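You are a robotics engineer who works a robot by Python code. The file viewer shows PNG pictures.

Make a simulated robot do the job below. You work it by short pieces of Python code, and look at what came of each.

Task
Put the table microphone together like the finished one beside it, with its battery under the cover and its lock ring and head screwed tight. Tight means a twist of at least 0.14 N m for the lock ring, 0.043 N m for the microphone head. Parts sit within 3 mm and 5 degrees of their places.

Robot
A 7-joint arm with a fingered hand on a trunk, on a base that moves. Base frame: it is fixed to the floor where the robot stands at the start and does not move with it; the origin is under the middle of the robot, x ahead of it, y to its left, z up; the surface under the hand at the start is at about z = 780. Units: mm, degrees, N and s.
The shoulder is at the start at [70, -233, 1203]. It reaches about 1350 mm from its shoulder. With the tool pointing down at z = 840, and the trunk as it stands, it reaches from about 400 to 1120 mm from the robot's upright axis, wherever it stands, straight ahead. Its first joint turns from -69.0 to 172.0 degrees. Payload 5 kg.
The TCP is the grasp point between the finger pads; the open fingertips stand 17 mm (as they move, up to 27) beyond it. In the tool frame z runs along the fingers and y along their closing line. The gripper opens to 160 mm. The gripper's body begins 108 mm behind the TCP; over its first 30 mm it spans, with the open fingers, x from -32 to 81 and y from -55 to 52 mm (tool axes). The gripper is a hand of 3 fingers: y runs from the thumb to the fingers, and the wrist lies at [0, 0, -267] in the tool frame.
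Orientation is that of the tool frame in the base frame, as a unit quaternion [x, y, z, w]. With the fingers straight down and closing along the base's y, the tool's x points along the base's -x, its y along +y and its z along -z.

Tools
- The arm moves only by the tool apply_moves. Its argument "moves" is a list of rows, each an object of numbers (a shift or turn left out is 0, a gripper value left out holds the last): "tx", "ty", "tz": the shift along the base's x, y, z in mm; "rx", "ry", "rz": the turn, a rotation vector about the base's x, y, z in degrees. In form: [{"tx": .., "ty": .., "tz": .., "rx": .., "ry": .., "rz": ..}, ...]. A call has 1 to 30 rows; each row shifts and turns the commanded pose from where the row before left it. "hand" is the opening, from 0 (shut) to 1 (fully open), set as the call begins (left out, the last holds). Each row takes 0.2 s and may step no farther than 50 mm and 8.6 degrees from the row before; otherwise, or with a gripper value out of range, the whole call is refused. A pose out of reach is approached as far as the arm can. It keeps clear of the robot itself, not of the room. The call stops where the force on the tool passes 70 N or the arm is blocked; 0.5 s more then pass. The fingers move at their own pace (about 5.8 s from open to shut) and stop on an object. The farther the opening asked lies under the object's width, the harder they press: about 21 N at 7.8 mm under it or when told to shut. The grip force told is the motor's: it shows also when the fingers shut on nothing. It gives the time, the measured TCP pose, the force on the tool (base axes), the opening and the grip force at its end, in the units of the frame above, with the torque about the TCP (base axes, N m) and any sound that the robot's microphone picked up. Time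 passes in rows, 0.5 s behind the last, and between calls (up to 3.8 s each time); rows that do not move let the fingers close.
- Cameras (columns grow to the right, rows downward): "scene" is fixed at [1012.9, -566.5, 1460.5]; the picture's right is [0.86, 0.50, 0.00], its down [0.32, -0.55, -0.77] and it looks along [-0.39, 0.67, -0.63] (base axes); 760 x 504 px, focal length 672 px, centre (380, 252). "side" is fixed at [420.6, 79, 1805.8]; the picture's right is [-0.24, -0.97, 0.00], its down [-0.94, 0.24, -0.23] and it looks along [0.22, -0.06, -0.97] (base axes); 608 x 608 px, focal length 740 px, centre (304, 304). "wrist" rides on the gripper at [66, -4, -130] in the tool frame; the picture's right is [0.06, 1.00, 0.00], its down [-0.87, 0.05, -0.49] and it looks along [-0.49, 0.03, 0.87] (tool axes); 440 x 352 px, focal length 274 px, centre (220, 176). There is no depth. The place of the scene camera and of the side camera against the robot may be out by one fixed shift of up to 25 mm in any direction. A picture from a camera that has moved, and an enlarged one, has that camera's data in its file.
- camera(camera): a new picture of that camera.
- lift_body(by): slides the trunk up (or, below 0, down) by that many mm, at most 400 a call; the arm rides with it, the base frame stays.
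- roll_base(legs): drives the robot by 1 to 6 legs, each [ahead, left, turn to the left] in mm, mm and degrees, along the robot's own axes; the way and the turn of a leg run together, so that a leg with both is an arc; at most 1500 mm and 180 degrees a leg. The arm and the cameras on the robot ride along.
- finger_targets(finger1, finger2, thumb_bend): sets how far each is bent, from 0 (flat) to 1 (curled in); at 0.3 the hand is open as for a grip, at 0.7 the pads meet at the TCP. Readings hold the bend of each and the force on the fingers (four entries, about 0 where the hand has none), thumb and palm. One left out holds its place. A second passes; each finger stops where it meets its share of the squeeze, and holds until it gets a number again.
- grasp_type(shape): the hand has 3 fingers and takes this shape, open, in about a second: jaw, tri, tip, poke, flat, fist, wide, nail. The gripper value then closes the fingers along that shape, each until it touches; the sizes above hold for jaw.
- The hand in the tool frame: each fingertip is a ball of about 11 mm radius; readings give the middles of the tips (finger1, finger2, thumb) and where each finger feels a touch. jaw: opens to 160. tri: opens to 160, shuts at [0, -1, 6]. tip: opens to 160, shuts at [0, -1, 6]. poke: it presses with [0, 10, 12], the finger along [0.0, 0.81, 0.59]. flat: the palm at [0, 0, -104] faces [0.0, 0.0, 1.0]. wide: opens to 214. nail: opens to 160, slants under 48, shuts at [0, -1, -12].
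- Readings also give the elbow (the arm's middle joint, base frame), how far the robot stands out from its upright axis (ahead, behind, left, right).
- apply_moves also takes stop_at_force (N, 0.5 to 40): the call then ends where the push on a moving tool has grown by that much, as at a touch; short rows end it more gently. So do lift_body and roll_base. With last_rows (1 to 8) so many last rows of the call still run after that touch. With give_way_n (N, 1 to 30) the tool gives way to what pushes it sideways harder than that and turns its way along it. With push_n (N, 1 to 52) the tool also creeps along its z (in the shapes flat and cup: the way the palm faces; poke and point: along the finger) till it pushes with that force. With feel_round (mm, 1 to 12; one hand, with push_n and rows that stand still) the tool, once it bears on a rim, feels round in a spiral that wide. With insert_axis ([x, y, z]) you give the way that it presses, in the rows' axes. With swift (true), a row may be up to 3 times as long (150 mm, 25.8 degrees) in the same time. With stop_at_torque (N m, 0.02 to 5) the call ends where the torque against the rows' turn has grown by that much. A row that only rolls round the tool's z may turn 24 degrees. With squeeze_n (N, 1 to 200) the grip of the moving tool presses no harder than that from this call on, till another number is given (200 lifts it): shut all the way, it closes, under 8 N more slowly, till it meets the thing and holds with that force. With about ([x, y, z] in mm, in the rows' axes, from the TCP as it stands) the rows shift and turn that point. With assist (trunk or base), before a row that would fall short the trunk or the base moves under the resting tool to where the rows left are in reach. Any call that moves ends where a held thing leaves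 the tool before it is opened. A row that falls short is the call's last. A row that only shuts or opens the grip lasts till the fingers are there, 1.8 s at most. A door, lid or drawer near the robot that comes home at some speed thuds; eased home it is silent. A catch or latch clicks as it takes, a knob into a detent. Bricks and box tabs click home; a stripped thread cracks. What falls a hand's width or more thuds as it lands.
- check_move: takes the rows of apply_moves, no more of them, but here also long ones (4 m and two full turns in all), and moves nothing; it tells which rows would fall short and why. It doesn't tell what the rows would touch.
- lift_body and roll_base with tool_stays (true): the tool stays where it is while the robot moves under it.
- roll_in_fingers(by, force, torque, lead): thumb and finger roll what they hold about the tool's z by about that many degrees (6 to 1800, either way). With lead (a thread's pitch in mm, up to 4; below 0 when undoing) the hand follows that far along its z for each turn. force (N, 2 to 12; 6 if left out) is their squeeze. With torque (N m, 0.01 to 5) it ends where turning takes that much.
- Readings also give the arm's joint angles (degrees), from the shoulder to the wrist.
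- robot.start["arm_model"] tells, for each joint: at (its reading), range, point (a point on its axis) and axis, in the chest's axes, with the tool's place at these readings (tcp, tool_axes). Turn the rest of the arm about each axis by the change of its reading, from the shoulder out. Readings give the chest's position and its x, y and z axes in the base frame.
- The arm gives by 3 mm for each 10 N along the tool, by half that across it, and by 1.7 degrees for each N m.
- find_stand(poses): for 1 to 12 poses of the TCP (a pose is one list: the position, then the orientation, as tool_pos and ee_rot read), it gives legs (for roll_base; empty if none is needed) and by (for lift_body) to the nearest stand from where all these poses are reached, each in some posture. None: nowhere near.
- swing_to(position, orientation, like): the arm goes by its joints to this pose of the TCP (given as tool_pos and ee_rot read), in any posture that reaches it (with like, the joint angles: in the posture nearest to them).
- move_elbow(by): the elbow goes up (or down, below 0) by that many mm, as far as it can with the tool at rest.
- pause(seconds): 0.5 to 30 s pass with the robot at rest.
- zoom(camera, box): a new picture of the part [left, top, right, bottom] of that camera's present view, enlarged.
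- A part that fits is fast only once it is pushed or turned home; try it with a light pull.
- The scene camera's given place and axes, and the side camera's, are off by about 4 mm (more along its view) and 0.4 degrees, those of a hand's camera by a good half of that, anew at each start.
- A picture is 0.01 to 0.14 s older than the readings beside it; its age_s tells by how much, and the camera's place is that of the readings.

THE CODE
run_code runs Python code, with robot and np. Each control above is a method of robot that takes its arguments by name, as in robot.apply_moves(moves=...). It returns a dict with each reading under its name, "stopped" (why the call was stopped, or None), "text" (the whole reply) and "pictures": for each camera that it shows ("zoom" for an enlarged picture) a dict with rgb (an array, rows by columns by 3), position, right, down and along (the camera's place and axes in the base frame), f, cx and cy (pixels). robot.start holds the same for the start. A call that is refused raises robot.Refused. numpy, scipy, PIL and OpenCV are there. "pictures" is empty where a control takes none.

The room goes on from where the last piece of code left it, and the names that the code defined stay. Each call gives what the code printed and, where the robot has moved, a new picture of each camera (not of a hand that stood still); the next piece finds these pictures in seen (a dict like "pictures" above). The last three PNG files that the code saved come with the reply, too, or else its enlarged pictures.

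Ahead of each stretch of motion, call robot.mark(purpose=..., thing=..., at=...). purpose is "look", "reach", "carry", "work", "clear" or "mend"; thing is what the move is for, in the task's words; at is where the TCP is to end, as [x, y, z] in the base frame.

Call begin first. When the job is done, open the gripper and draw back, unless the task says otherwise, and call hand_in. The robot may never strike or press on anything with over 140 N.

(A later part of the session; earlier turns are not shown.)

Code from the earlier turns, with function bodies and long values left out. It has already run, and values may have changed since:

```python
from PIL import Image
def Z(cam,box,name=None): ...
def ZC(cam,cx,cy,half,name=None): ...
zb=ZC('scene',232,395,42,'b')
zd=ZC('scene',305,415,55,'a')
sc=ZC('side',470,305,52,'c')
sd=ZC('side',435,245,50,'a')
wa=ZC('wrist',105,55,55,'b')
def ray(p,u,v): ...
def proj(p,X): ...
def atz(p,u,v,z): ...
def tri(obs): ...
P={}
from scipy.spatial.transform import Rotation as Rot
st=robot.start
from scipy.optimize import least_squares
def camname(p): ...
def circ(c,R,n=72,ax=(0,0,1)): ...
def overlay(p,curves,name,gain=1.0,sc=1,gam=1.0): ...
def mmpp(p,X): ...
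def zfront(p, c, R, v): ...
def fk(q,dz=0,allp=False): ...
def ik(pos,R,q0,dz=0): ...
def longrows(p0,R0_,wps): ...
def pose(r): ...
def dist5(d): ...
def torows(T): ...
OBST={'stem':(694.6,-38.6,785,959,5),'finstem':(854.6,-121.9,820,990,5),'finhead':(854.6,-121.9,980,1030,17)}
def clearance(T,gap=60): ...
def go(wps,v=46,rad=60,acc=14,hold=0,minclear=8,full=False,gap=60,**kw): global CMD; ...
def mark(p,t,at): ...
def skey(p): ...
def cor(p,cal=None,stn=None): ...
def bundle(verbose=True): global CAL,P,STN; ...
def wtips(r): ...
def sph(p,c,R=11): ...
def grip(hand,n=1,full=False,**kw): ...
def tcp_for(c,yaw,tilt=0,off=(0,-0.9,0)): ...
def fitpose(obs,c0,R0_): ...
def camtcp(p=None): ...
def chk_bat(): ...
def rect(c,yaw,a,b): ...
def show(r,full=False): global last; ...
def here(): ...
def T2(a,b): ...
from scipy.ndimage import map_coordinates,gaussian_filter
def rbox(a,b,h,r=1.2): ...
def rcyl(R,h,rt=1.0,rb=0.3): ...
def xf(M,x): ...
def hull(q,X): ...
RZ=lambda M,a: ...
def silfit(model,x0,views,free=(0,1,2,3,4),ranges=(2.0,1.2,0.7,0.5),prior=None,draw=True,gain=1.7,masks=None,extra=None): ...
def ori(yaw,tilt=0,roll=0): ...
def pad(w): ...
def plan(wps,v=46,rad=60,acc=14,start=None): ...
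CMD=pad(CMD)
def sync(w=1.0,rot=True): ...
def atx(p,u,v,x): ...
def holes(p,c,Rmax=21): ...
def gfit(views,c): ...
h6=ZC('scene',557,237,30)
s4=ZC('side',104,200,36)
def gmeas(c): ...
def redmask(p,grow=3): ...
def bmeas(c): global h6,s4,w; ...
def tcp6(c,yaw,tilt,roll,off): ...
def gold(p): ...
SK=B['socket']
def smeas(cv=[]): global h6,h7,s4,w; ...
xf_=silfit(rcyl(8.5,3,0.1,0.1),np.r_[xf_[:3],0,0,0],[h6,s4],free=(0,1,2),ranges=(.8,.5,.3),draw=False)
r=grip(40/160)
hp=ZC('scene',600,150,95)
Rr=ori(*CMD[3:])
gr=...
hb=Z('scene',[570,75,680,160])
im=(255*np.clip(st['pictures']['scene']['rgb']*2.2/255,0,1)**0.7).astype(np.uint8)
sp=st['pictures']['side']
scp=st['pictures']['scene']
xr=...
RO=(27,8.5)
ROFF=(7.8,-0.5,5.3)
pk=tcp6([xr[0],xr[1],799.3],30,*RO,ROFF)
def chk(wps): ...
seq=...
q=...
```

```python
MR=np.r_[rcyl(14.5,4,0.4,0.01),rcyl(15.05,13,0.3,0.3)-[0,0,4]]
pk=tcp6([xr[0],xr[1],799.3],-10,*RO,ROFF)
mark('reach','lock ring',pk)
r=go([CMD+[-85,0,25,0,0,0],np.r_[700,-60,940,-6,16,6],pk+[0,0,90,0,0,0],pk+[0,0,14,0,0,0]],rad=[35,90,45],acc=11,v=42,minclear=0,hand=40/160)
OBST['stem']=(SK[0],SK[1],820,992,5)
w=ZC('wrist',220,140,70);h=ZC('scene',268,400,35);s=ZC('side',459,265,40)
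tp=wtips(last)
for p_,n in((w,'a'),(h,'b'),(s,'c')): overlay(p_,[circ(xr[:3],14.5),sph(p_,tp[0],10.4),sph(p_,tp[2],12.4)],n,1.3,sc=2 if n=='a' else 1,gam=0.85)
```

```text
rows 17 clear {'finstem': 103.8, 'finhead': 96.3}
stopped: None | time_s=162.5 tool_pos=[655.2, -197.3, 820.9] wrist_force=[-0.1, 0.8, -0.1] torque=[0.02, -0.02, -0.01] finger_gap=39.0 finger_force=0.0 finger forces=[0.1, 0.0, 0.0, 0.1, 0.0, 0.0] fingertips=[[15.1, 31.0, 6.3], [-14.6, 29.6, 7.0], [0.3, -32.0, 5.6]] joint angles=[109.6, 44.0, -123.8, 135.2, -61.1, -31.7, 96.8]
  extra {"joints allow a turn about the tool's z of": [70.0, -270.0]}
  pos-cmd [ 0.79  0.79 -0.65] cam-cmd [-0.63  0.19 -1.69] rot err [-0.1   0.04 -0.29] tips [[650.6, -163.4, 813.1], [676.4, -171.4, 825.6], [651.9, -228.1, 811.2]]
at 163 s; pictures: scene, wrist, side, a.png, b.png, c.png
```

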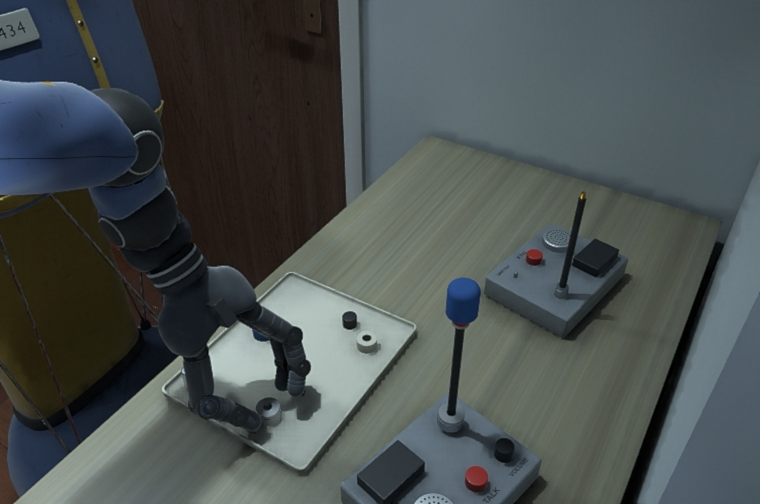

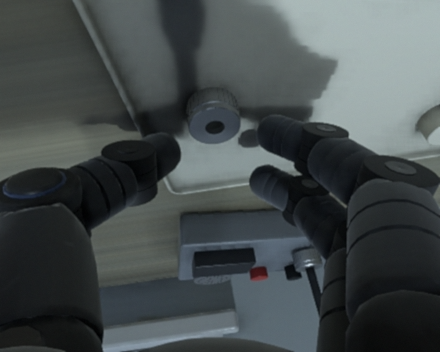

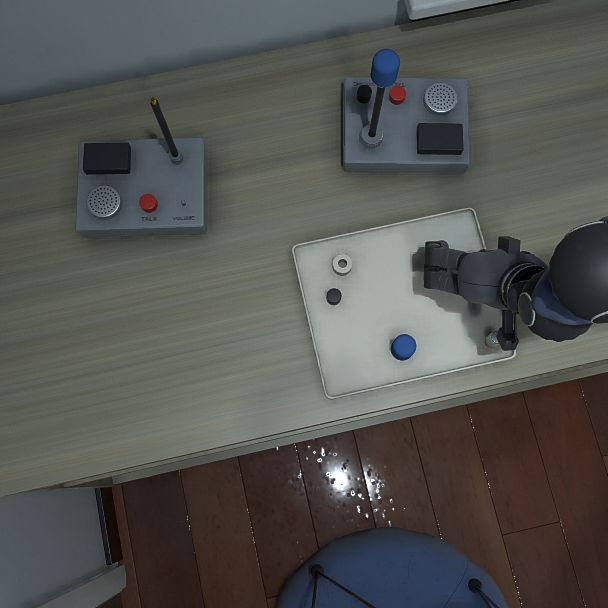

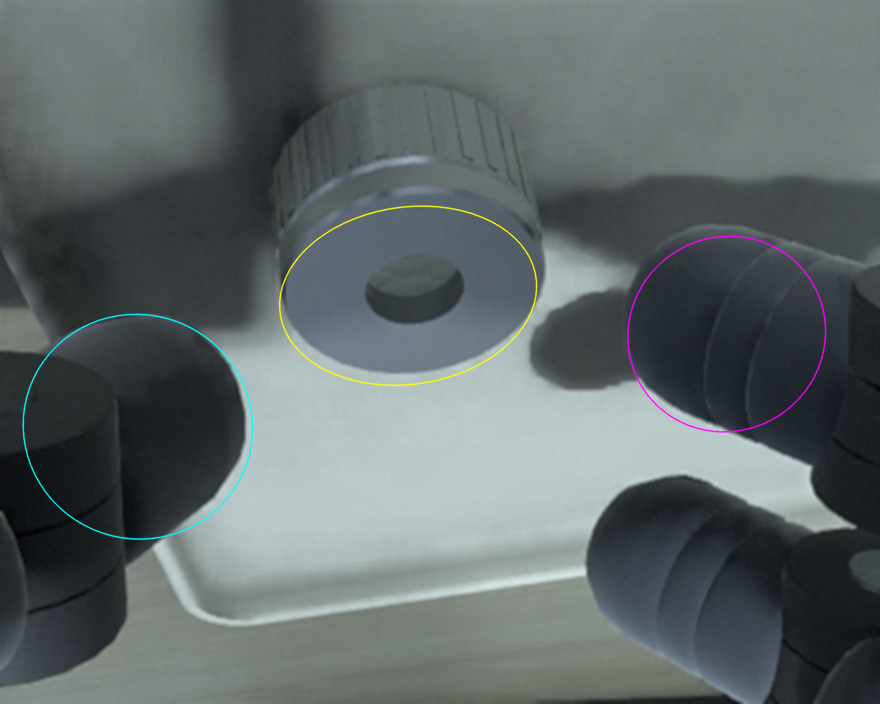

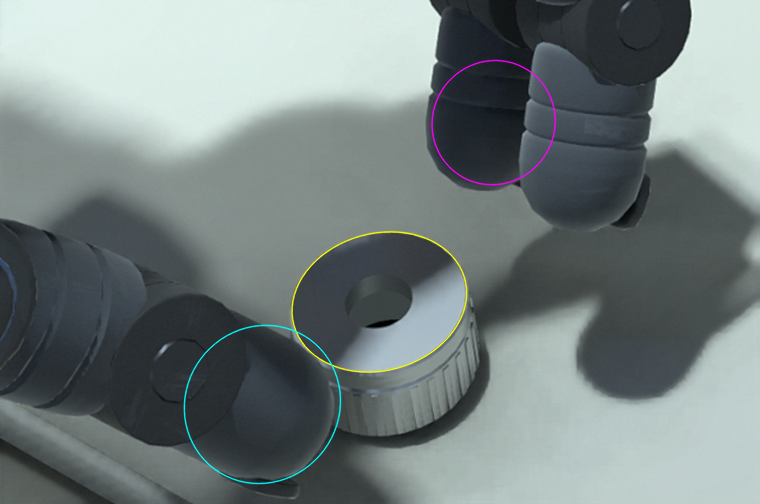

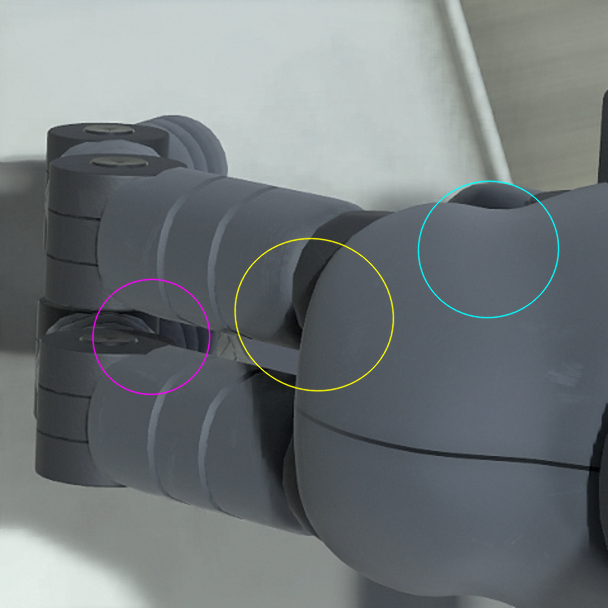

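```python
hs=ZC('scene',583,200,21);ss=ZC('side',155,105,25)
CMD[:3]+=[0.3,0.4,-0.8]
r=go([pk+[0,0,6,0,0,0],pk+[0,0,-1.8,0,0,0]],v=2.5,acc=1.2,rad=3,hand=31/160,stop_at_force=2.5)
if r['stopped']: sync(1,False)
r=grip(0,squeeze_n=12)
w=ZC('wrist',220,140,70);h=ZC('scene',268,400,35)
tp=wtips(last)
for p_,n in((w,'a'),(h,'b')): overlay(p_,[circ(xr[:3],14.5),sph(p_,tp[0],10.4),sph(p_,tp[2],12.4)],n,1.3,sc=2 if n=='a' else 1,gam=0.85)
Image.fromarray(np.concatenate([np.clip(hs['rgb'][:,180:580]*1.8,0,255).astype(np.uint8),np.clip(ss['rgb'][52:556,104:504]*1.8,0,255).astype(np.uint8)],1)).save('c.png')
```

```text
rows 8 clear {'finstem': 148.4, 'finhead': 190.9, 'stem': 345.9}
stopped: stopped in row 8: the force on the tool changed by as much as was asked; the commanded pose now lies on the row's line, as far along as the tool got | time_s=165.2 tool_pos=[654.2, -197.9, 808.1] wrist_force=[0.1, -0.2, 1.8] torque=[-0.03, 0.01, -0.02] finger_gap=31.6 finger_force=0.1 finger forces=[0.0, 0.1, 0.0, 0.0, 2.0, 0.0] fingertips=[[14.9, 26.7, 6.0], [-15.3, 25.9, 6.0], [-0.1, -26.7, 4.7]] joint angles=[108.5, 43.6, -124.7, 134.6, -59.9, -33.0, 96.1]
  extra {'touch': [None, None, [6.6, -30.2, 18.8]], "joints allow a turn about the tool's z of": [70.0, -270.0]}
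  pos-cmd [-0.21  0.19  2.35] cam-cmd [ 0.25 -1.13  2.49] rot err [-0.21  0.05 -0.32] tips [[648.9, -168.3, 800.0], [674.8, -175.8, 813.4], [651.8, -223.7, 800.2]]
stopped: None | time_s=167.3 tool_pos=[653.9, -197.4, 808.1] wrist_force=[-0.3, 0.6, 0.3] torque=[0.0, 0.0, 0.01] finger_gap=14.8 finger_force=5.7 finger forces=[5.3, 0.0, 0.0, 0.0, 5.4, 0.0] fingertips=[[15.1, 24.3, 7.9], [-14.9, 3.9, 4.2], [-0.3, -18.8, 3.4]] joint angles=[108.5, 43.6, -124.7, 134.7, -59.9, -33.0, 96.2]
  extra {'mean force': [-0.21, -0.11, 0.94], 'touch': [[11.9, 15.4, 7.0], None, [4.1, -11.2, 3.5]], "joints allow a turn about the tool's z of": [70.0, -270.0]}
  pos-cmd [-0.53  1.16 -0.07] cam-cmd [-0.05 -0.04  0.08] rot err [-0.1   0.04 -0.29] tips [[648.8, -170.0, 797.9], [669.5, -196.8, 811.7], [652.4, -215.6, 802.5]]
at 167 s; pictures: scene, wrist, side, a.png, b.png, c.png
```

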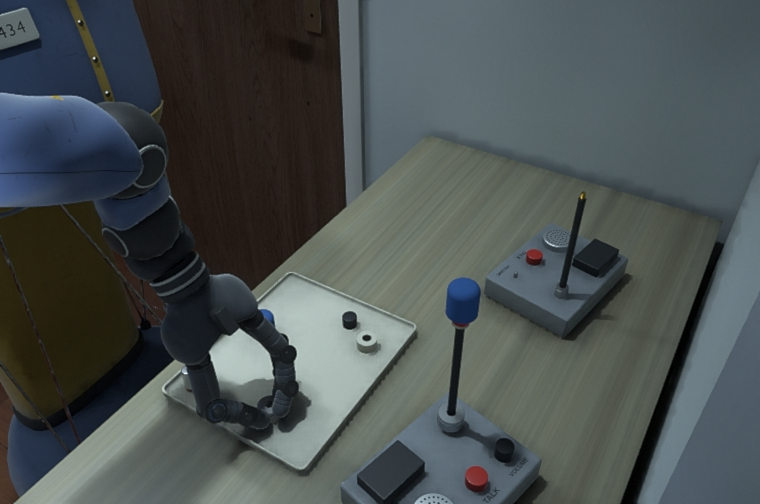

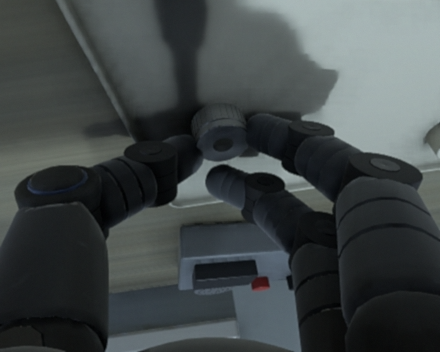

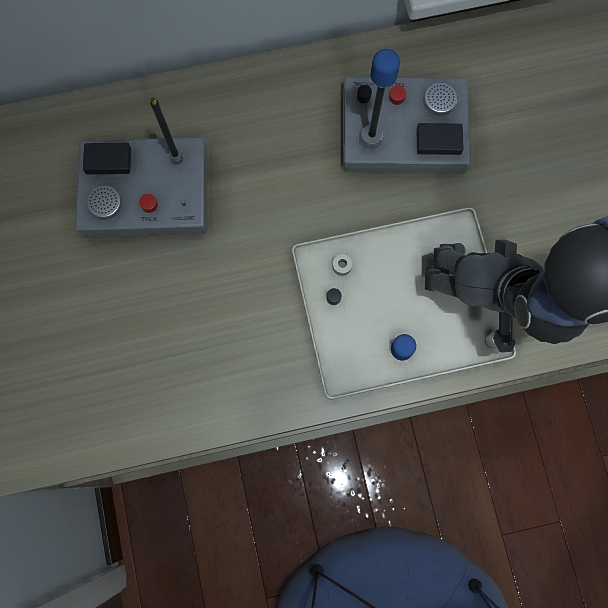

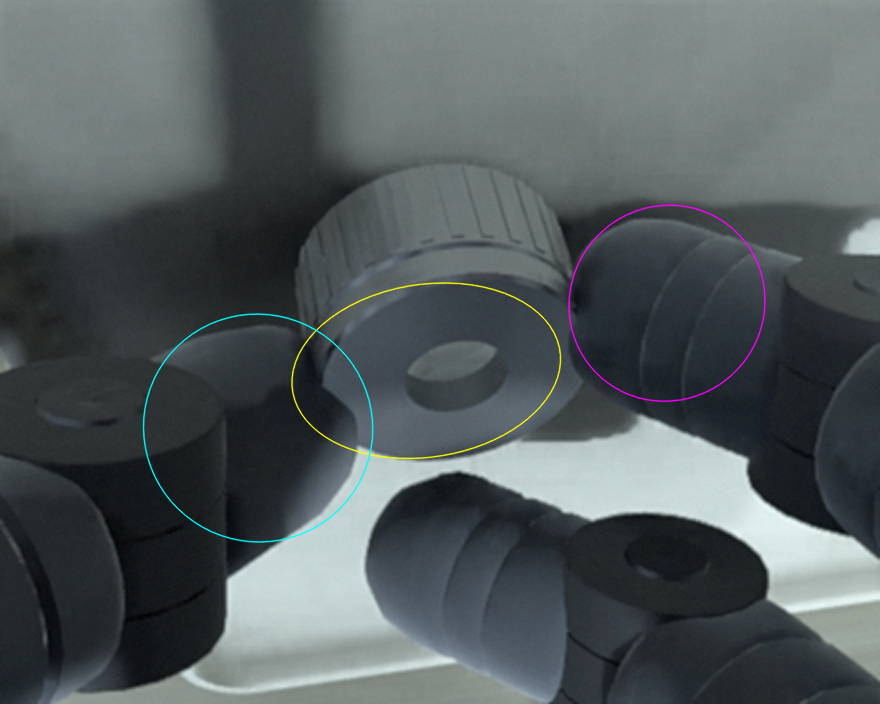

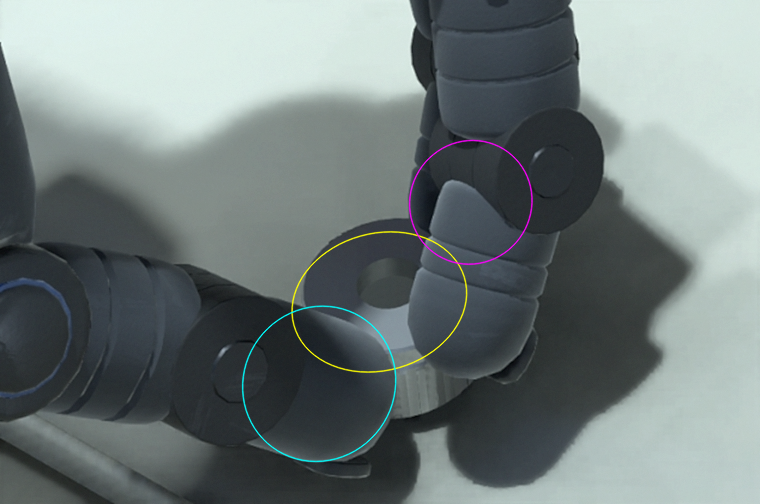

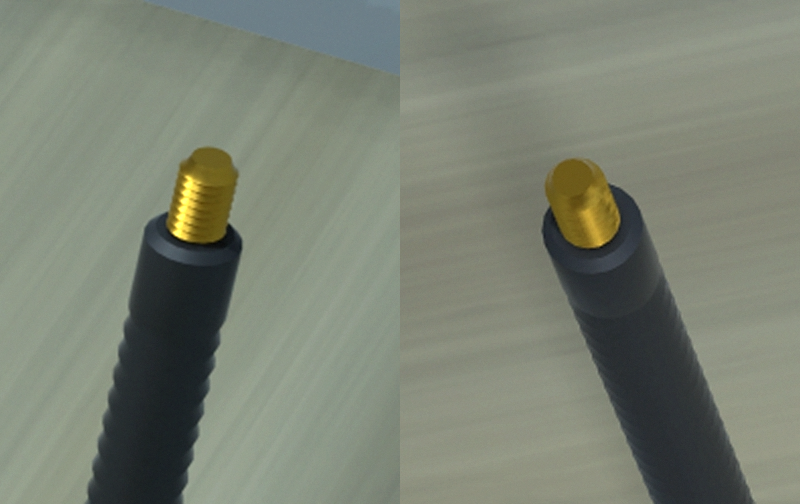

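```python
STIP=T2((hs,180+211,159),(ss,104+573-400,177));print('stem tip',STIP,STIP-SK)
def circfit(views,x0,circs,free=(0,1,2,3,4),ranges=(1.5,1,.6,.4),masks=None,prior=None,extra=[],gain=1.5):
    # circs: list of (R, z, side) side: 0 all, +1 only half facing camera
    x=np.array(x0,float);free=list(free)
    ims=[gaussian_filter(np.sqrt(p['rgb'].astype(float)),(0.8,0.8,0)) for p in views];qs=[cor(p) for p in views]
    for rg in ranges:
        data=[]
        for j,(im,q,p) in enumerate(zip(ims,qs,views)):
            k=mmpp(p,x[:3])
            for R_,z_,sd__ in circs:
                L=circ([0,0,z_],R_,int(R_*7))[:-1];X=xf(L,x);C=proj(q,X)
                t=np.roll(C,-1,0)-np.roll(C,1,0);n=np.stack([t[:,1],-t[:,0]],1);n/=np.linalg.norm(n,axis=1)[:,None]
                o=np.arange(-rg/k-1,rg/k+1.01,0.25);S=C[:,None]+o[None,:,None]*n[:,None]
                V=np.stack([map_coordinates(im[...,c],[S[...,1]-.5,S[...,0]-.5],order=1,mode='nearest') for c in range(3)],-1)
                G_=np.linalg.norm(V[:,8:]-V[:,:-8],axis=-1);b=G_.argmax(1);ok=(G_.max(1)>0.2)&(b>0)&(b<G_.shape[1]-1)
                if sd__: ok&=sd__*((X-X.mean(0))@(q['position']-x[:3]))>0
                E=C+o[b+4][:,None]*n
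                if masks and masks[j]: ok&=masks[j](E[:,0],E[:,1])
                data.append((q,L[ok],E[ok],n[ok],k))
        def res(y):
            xx=x.copy();xx[free]=y
            r=[((proj(q,xf(L,xx))-E)*n).sum(1)*k for q,L,E,n,k in data if len(L)]
            if prior is not None: r.append(((xx-np.array(x0))/np.array(prior))[free]*0.15)
            return np.concatenate(r)
        s_=least_squares(res,x[free],loss='cauchy',f_scale=max(0.1,rg/6));x[free]=s_.x
    print('cfit',x,[len(d[1]) for d in data],np.median(np.abs(s_.fun)).round(3))
    for p,nm in zip(views,'abc'): overlay(p,[xf(circ([0,0,z_],R_),x) for R_,z_,_ in circs]+extra,nm,gain,sc=2 if camname(p)=='wrist' else 1,gam=0.85)
    return x
RC=[(5.6,0,0),(14.4,-0.1,-1),(15.0,-16.9,1)]
r=robot.finger_targets(finger2=0.55);show(r);print(r['bend'])
w=ZC('wrist',220,135,45)
c0=atz(cor(w),*proj(cor(w),atz(cor(ZC('wrist',220,140,70)),228,188,802.5)),802.5)
x=circfit([w],np.r_[c0,-5,0,0],RC,prior=[3,3,1.5,10,10,1])
```

```text
stem tip [897.4  149.63 993.93] [  1.97  -2.26 161.12]
stopped: None | time_s=168.4 tool_pos=[653.9, -196.8, 806.9] wrist_force=[0.0, 0.8, 0.8] torque=[0.01, 0.01, -0.01] finger_gap=31.6 finger_force=3.8 finger forces=[3.9, 0.0, 0.0, 0.0, 4.0, 0.0] fingertips=[[14.9, 22.6, 6.9], [-15.2, 16.9, 4.8], [0.6, -20.9, 3.6]] joint angles=[108.5, 43.6, -124.7, 134.7, -59.9, -33.0, 96.1]
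  extra {'mean force': [0.27, 0.14, 0.11], 'touch': [[11.7, 15.2, 7.1], None, [4.2, -12.0, 4.7]]}
  pos-cmd [-0.53  1.76 -1.27] cam-cmd [ 0.05  0.06 -0.02] rot err [-0.1   0.04 -0.29] tips [[648.2, -171.1, 797.4], [672.3, -183.5, 812.0], [651.4, -216.8, 800.4]]
[0.64, 0.68, 0.65]
cfit [ 650.62 -194.22  801.21   -2.34   -1.29    0.  ] [37, 42, 44] 0.059
at 168 s; pictures: scene, wrist, side, a.png
```

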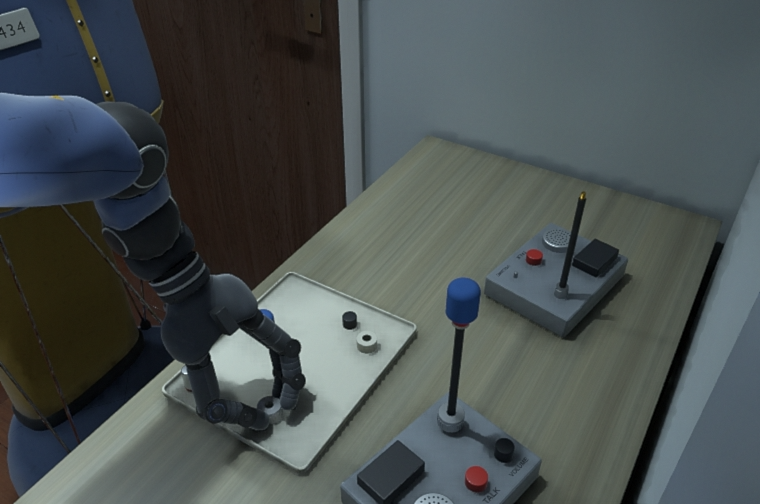

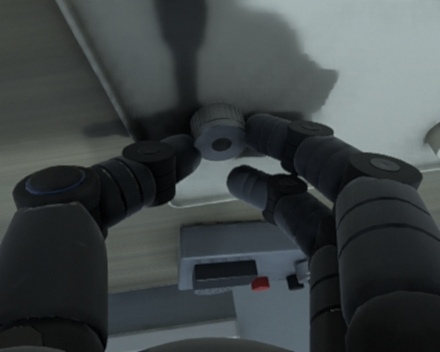

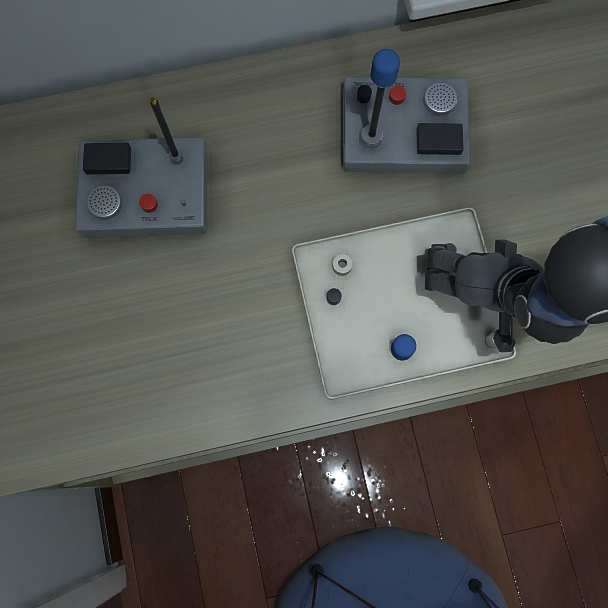

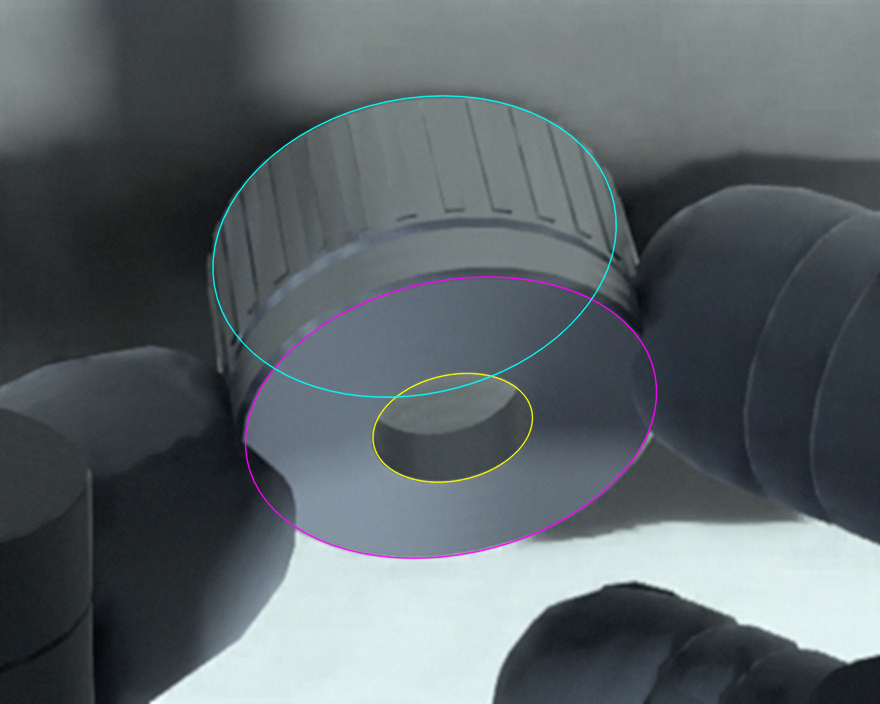

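```python
STIP,e=tri([(cor(hs),180+211,159),(cor(ss),277,229)]);print('stem tip',STIP,STIP-SK,e)
r=robot.finger_targets(finger1=0.72,finger2=0.55);show(r);print(r['bend'])
w=ZC('wrist',220,135,45)
x=circfit([w],x,RC,prior=[3,3,1.5,10,10,1])
```

```text
stem tip [895.48 151.87 991.09] [  0.05  -0.02 158.27] [0.17, 0.17]
stopped: None | time_s=169.3 tool_pos=[653.7, -196.7, 807.4] wrist_force=[-1.2, -0.1, 0.9] torque=[0.01, 0.0, -0.01] finger_gap=31.7 finger_force=3.6 finger forces=[4.1, 0.2, 0.0, 0.0, 3.5, 0.0] fingertips=[[15.3, 23.9, 8.4], [-15.2, 28.9, 6.1], [0.6, -20.9, 3.6]] joint angles=[108.5, 43.7, -124.7, 134.7, -59.8, -33.0, 96.1]
  extra {'mean force': [-0.23, 0.27, 1.19], 'touch': [[11.8, 15.7, 9.5], None, [4.0, -11.1, 3.8]]}
  pos-cmd [-0.73  1.86 -0.77] cam-cmd [ 0.65  1.11 -0.3 ] rot err [-0.09  0.18 -0.28] tips [[648.6, -169.6, 796.6], [674.8, -171.7, 813.0], [651.2, -216.7, 800.9]]
[0.63, 0.61, 0.65]
cfit [ 651.68 -193.01  801.09   -3.88    0.15    0.  ] [39, 44, 47] 0.047
at 169 s; pictures: scene, wrist, side, a.png
```

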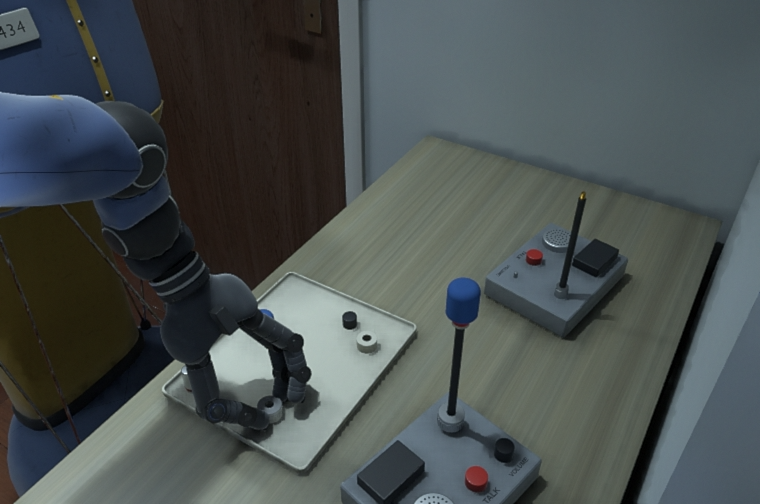

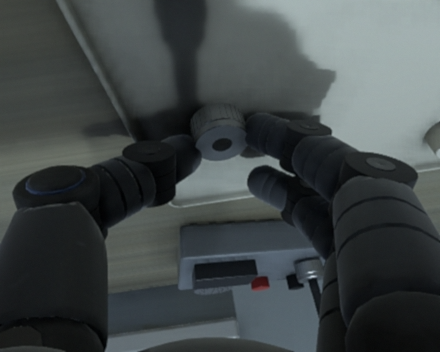

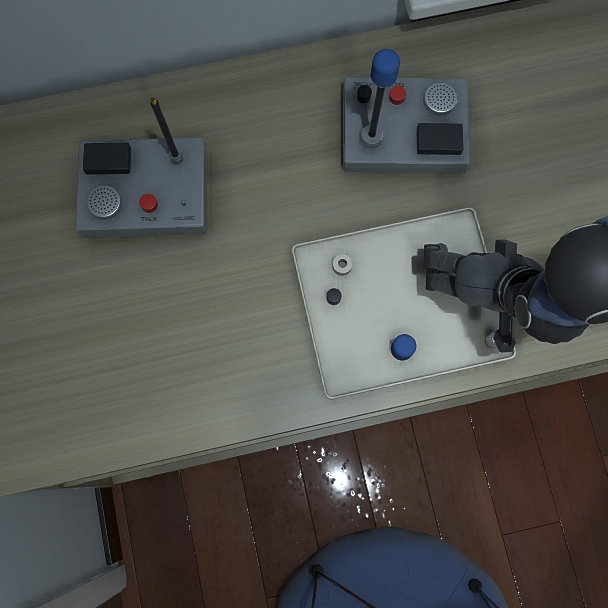

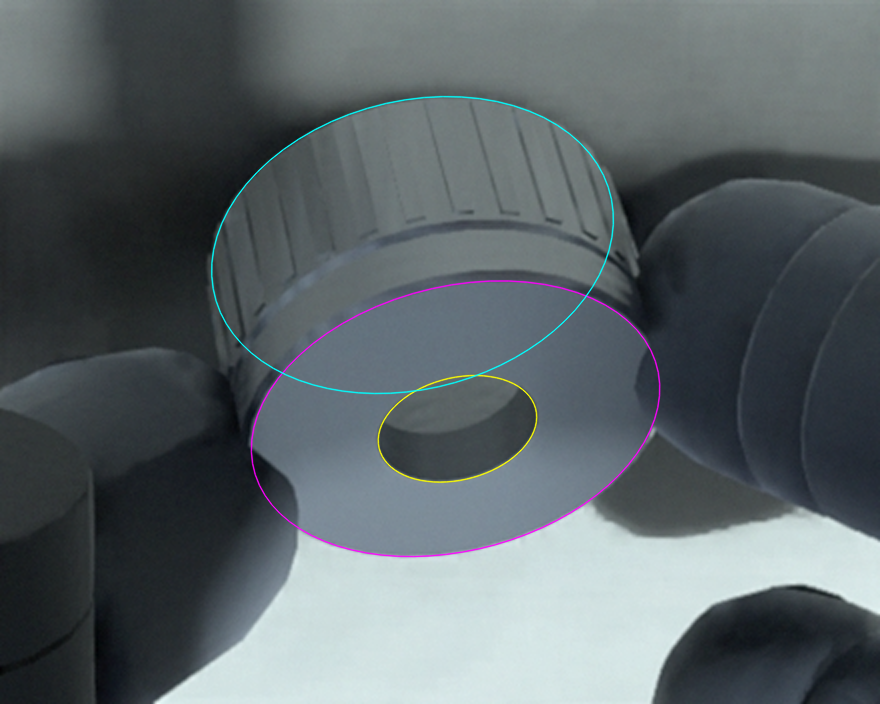

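```python
def inhand(x,p):
    q=cor(p);A=np.stack([q['right'],q['down'],q['along']],1)
    n=Rot.from_rotvec(np.radians(x[3:6])).apply([0,0,1]);return (x[:3]-q['position'])@A,n@A
def fromhand(ih,p):
    q=cor(p);A=np.stack([q['right'],q['down'],q['along']],1);n=A@ih[1]
    return np.r_[q['position']+A@ih[0],np.degrees(-n[1]),np.degrees(n[0]),0]
ih=inhand(x,w);print(ih[0],np.degrees(ih[1]))
mark('carry','lock ring',[SK[0],SK[1],850])
r=go([CMD+[0,0,4,0,0,0],CMD+[0,0,16,0,0,3.5]],v=5,acc=2,rad=3)
w=ZC('wrist',220,135,45)
x=circfit([w],fromhand(ih,w),RC,prior=[3,3,3,10,10,1]);ih=inhand(x,w);print(ih[0],np.degrees(ih[1]))
```

```text
[  1.23 -16.84 148.9 ] [ 10.53  47.01 -31.02]
rows 7 clear {'finstem': 148.7, 'finhead': 189.0, 'stem': 346.7}
stopped: None | time_s=170.9 tool_pos=[653.1, -197.6, 825.0] wrist_force=[-0.4, 0.3, -0.6] torque=[-0.02, -0.01, 0.0] finger_gap=31.7 finger_force=3.9 finger forces=[3.6, 0.1, 0.0, 0.0, 3.5, 0.0] fingertips=[[15.3, 23.9, 8.4], [-14.7, 29.5, 5.8], [0.6, -20.9, 3.6]] joint angles=[109.1, 47.5, -123.2, 135.7, -57.3, -31.9, 92.9]
  extra {'touch': [[11.6, 16.0, 8.5], None, [3.8, -11.2, 4.5]], "joints allow a turn about the tool's z of": [80.0, -260.0]}
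  pos-cmd [-1.33  0.96  0.83] cam-cmd [-0.98  0.71  0.15] rot err [-0.18  0.14  0.28] tips [[647.9, -170.0, 815.8], [673.4, -172.1, 832.5], [650.8, -217.2, 817.3]]
cfit [ 649.87 -192.78  816.89   -2.29   -3.51    0.  ] [39, 42, 47] 0.047
[  1.22 -17.41 149.23] [ 12.1   44.83 -33.57]
at 171 s; pictures: scene, wrist, side, a.png
```

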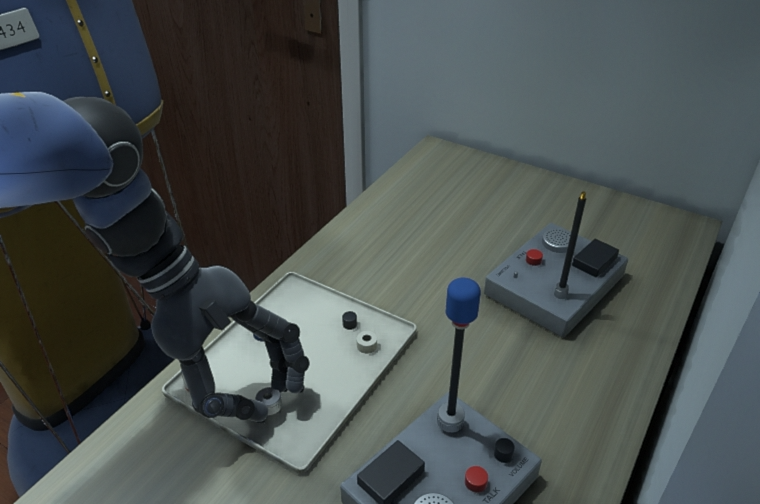

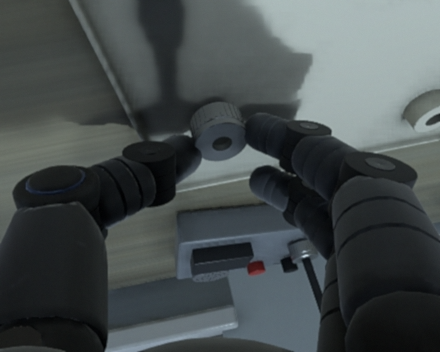

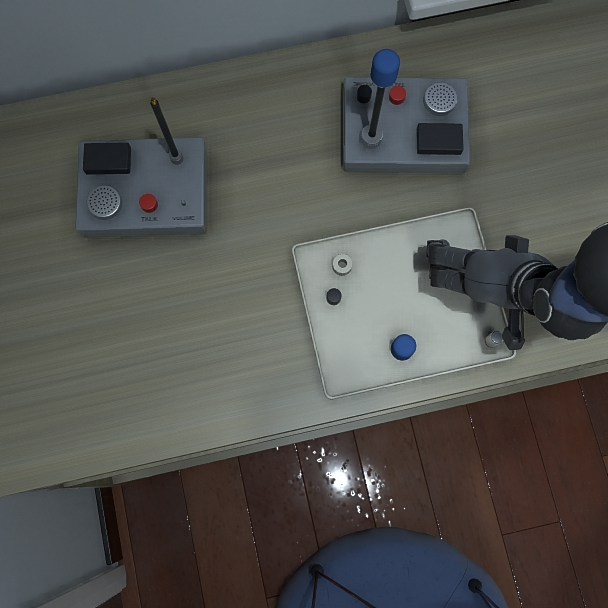

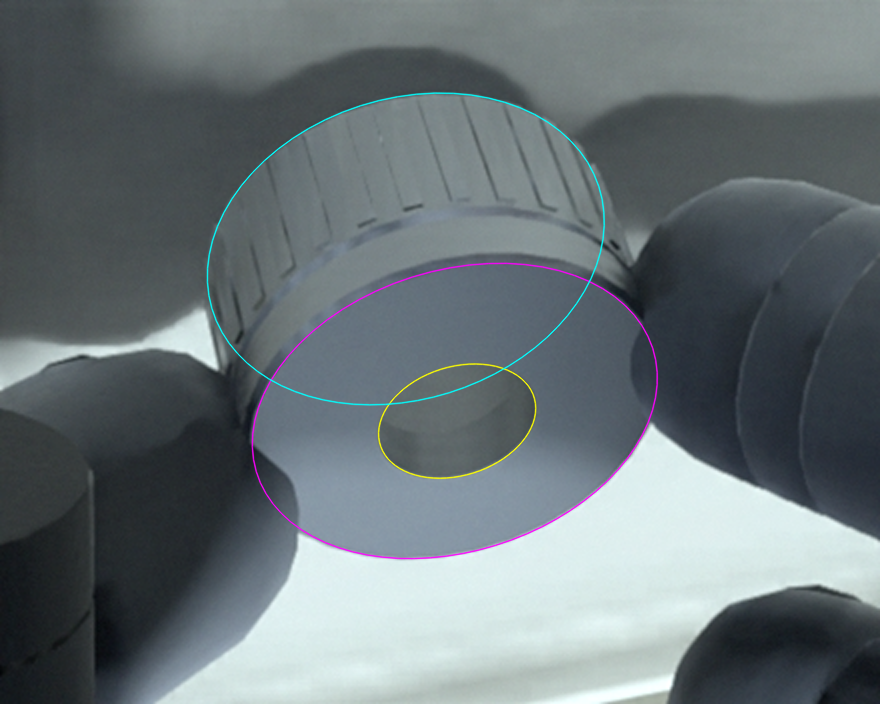

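```python
r=robot.pause(seconds=1.0);show(r)
w=ZC('wrist',220,135,45)
x=circfit([w],fromhand(ih,w),RC,prior=[3,3,3,10,10,1]);ih=inhand(x,w);print(ih[0],np.degrees(ih[1]))
h=ZC('scene',266,400,25)
xh=circfit([h],x+[0,0,1,0,0,0],RC,prior=[3,3,.5,10,10,1])
```

```text
stopped: None | time_s=171.9 tool_pos=[653.2, -197.8, 824.8] wrist_force=[0.6, 0.1, -0.8] torque=[-0.02, -0.05, -0.01] finger_gap=31.7 finger_force=3.5 finger forces=[3.5, 0.0, 0.0, 0.1, 3.5, 0.0] fingertips=[[15.3, 23.9, 8.4], [-14.7, 29.5, 5.8], [0.6, -20.9, 3.6]] joint angles=[109.1, 47.5, -123.2, 135.7, -57.3, -31.9, 92.8]
  extra {'mean force': [-0.28, 0.03, -0.21], 'touch': [[12.2, 15.8, 7.9], None, [3.6, -10.7, 5.1]]}
  pos-cmd [-1.23  0.76  0.63] cam-cmd [-0.89  0.32 -0.07] rot err [-0.15  0.14  0.17] tips [[648.0, -170.2, 815.6], [673.6, -172.3, 832.3], [650.9, -217.4, 817.1]]
cfit [ 649.96 -192.95  816.71   -2.33   -3.59    0.  ] [39, 43, 47] 0.033
[  1.23 -17.42 149.22] [ 12.16  44.77 -33.62]
cfit [ 648.41 -191.89  815.24   -2.46   -2.36    0.  ] [39, 41, 40] 0.05
at 172 s; pictures: scene, wrist, side, a.png
```

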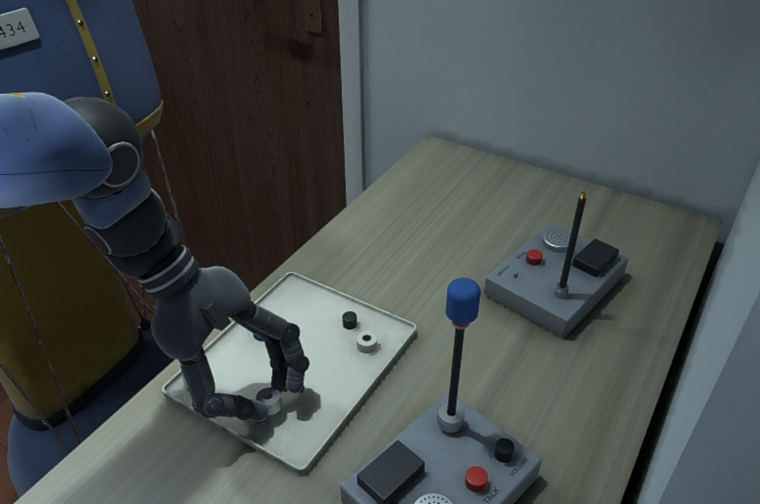

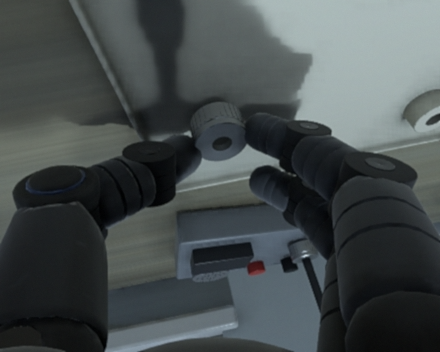

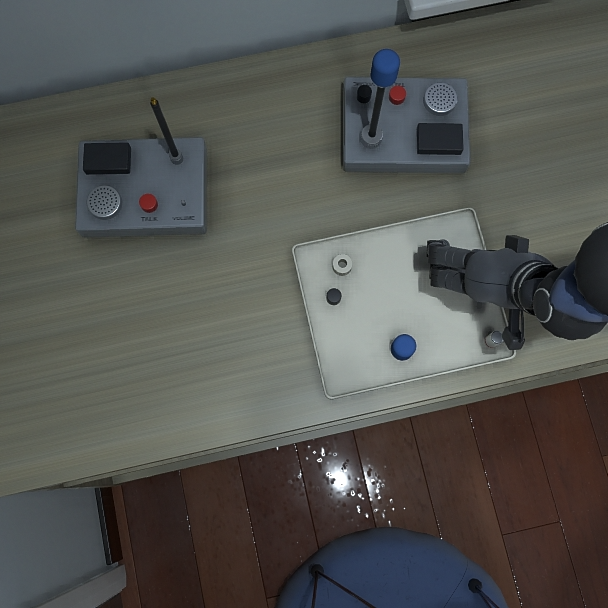

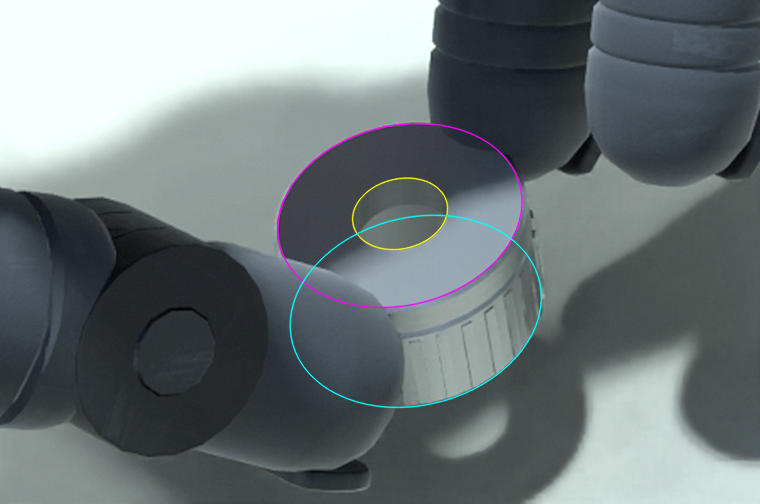

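```python
sync(0.7)
RT=(np.array([650,-192.9,817.2])-CMD[:3])@ori(*CMD[3:]);print(RT)
RO=(26,13)
h=tcp6([SK[0],SK[1],1014],105,*RO,RT)
T=[CMD+[0,0,90,0,0,0],np.r_[790,50,1050,65,RO],h+[0,0,38,0,0,0],h]
print(clearance(plan(T[:-1],36,[50,80],9),30))
r=go(T,rad=[50,80,25],v=36,acc=9,gap=30,minclear=-10)
def rmeas(x0=None):
    global w,h6,s4
    w=ZC('wrist',215,115,62)
    c=fromhand(ih,w) if x0 is None else x0
    u=proj(cor(scp),c[:3]-[0,0,12]);h6=ZC('scene',u[0],u[1],25)
    u=proj(cor(sp),c[:3]-[0,0,12]);s4=ZC('side',u[0],u[1],30)
    return c
c=rmeas()
cv=[circ(STIP,2),np.array([STIP+[0,0,30],SK]),xf(circ([0,0,0],5.6),c)]
for p_,n in((w,'a'),(h6,'b'),(s4,'c')): overlay(p_,cv,n,1.6,sc=2 if n=='a' else 1,gam=0.85)
```

```text
[7.65 3.   5.04]
{'finstem': 71.0, 'finhead': 52.6, 'stem': 25.5}
rows 26 clear {'finstem': 71.0, 'finhead': 52.5, 'stem': -5.0}
stopped: None | time_s=177.7 tool_pos=[896.9, 158.7, 1020.9] wrist_force=[0.1, -1.0, -0.6] torque=[0.02, -0.02, 0.0] finger_gap=31.7 finger_force=3.9 finger forces=[3.6, 0.0, 0.1, 0.2, 3.5, 0.0] fingertips=[[15.3, 23.9, 8.4], [-14.7, 29.5, 5.8], [0.6, -20.9, 3.6]] joint angles=[115.0, 0.9, -128.9, 60.5, -44.5, 65.7, -23.7]
  extra {'touch': [[12.4, 16.2, 7.4], None, [4.2, -10.6, 4.7]], "joints allow a turn about the tool's z of": [220.0, -180.0]}
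  pos-cmd [-1.85  1.09 -0.1 ] cam-cmd [-0.6   0.93 -0.16] rot err [ 0.32 -0.18 -0.17] tips [[873.9, 142.2, 1012.2], [865.3, 166.6, 1028.7], [915.6, 164.8, 1012.9]]
at 178 s; pictures: scene, wrist, side, a.png, b.png, c.png
```

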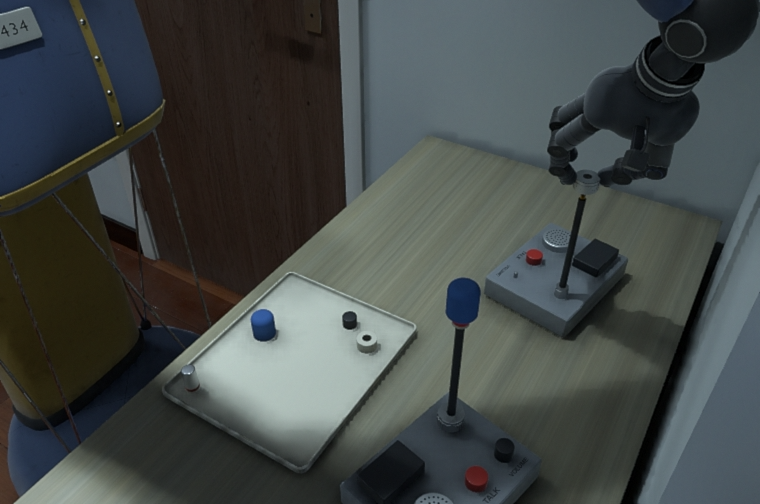

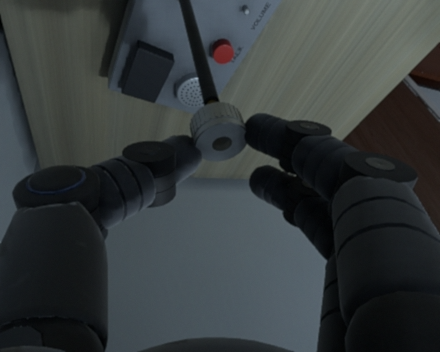

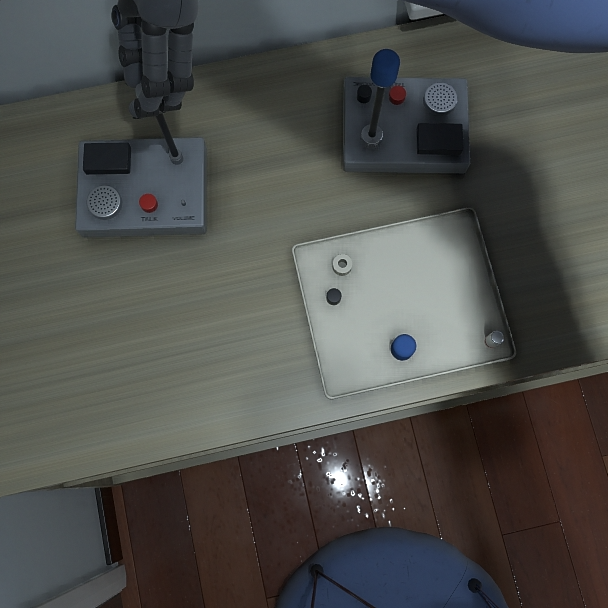

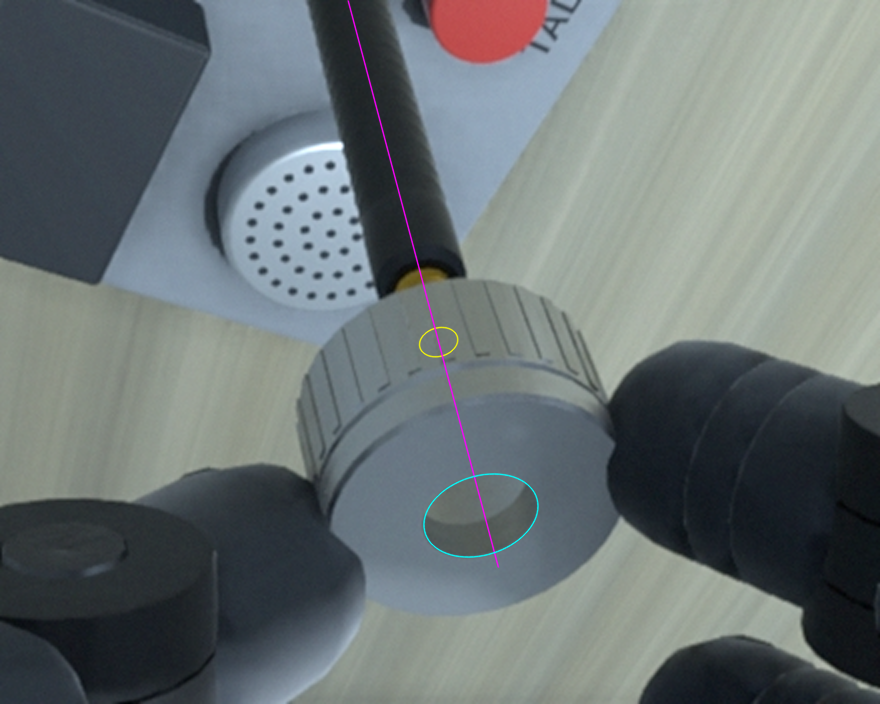

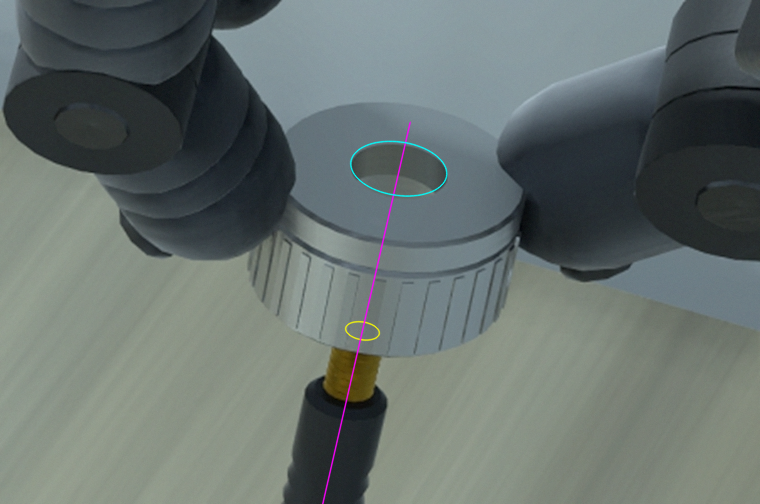

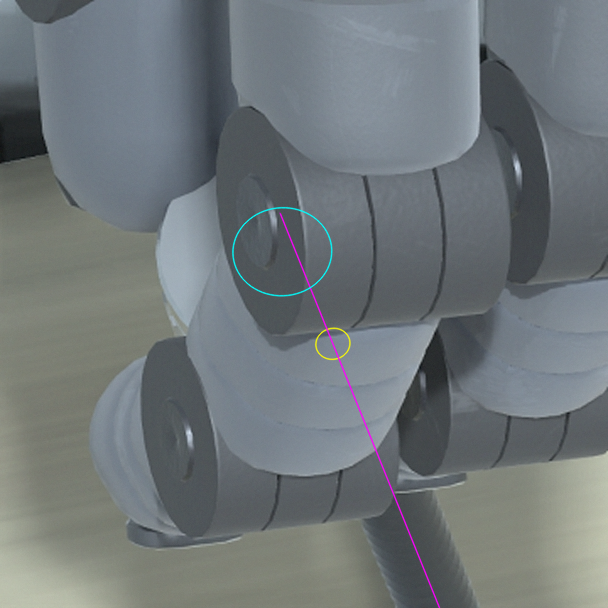

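```python
xw=circfit([w],c,RC,prior=[3,3,3,10,10,1]);ih=inhand(xw,w);print(ih[0],np.degrees(ih[1]),xw[:3]-STIP)
x=circfit([h6,s4],xw,RC,ranges=(1,.6,.4,.3),masks=[None,lambda u,v:(u<205)&(v>185)&(v<290)],prior=[3,3,3,2,2,1]);print(x[:3]-STIP)
```

```text
cfit [ 895.16  153.31 1013.59    3.93   -0.08    0.  ] [37, 42, 47] 0.062
[  1.18 -17.44 149.29] [ 12.4   44.51 -33.88] [-0.33  1.44 22.51]
cfit [ 895.26  153.14 1013.44    3.48   -0.1     0.  ] [39, 37, 37, 0, 11, 0] 0.061
[-0.22  1.27 22.36]
at 178 s; pictures: a.png, b.png
```

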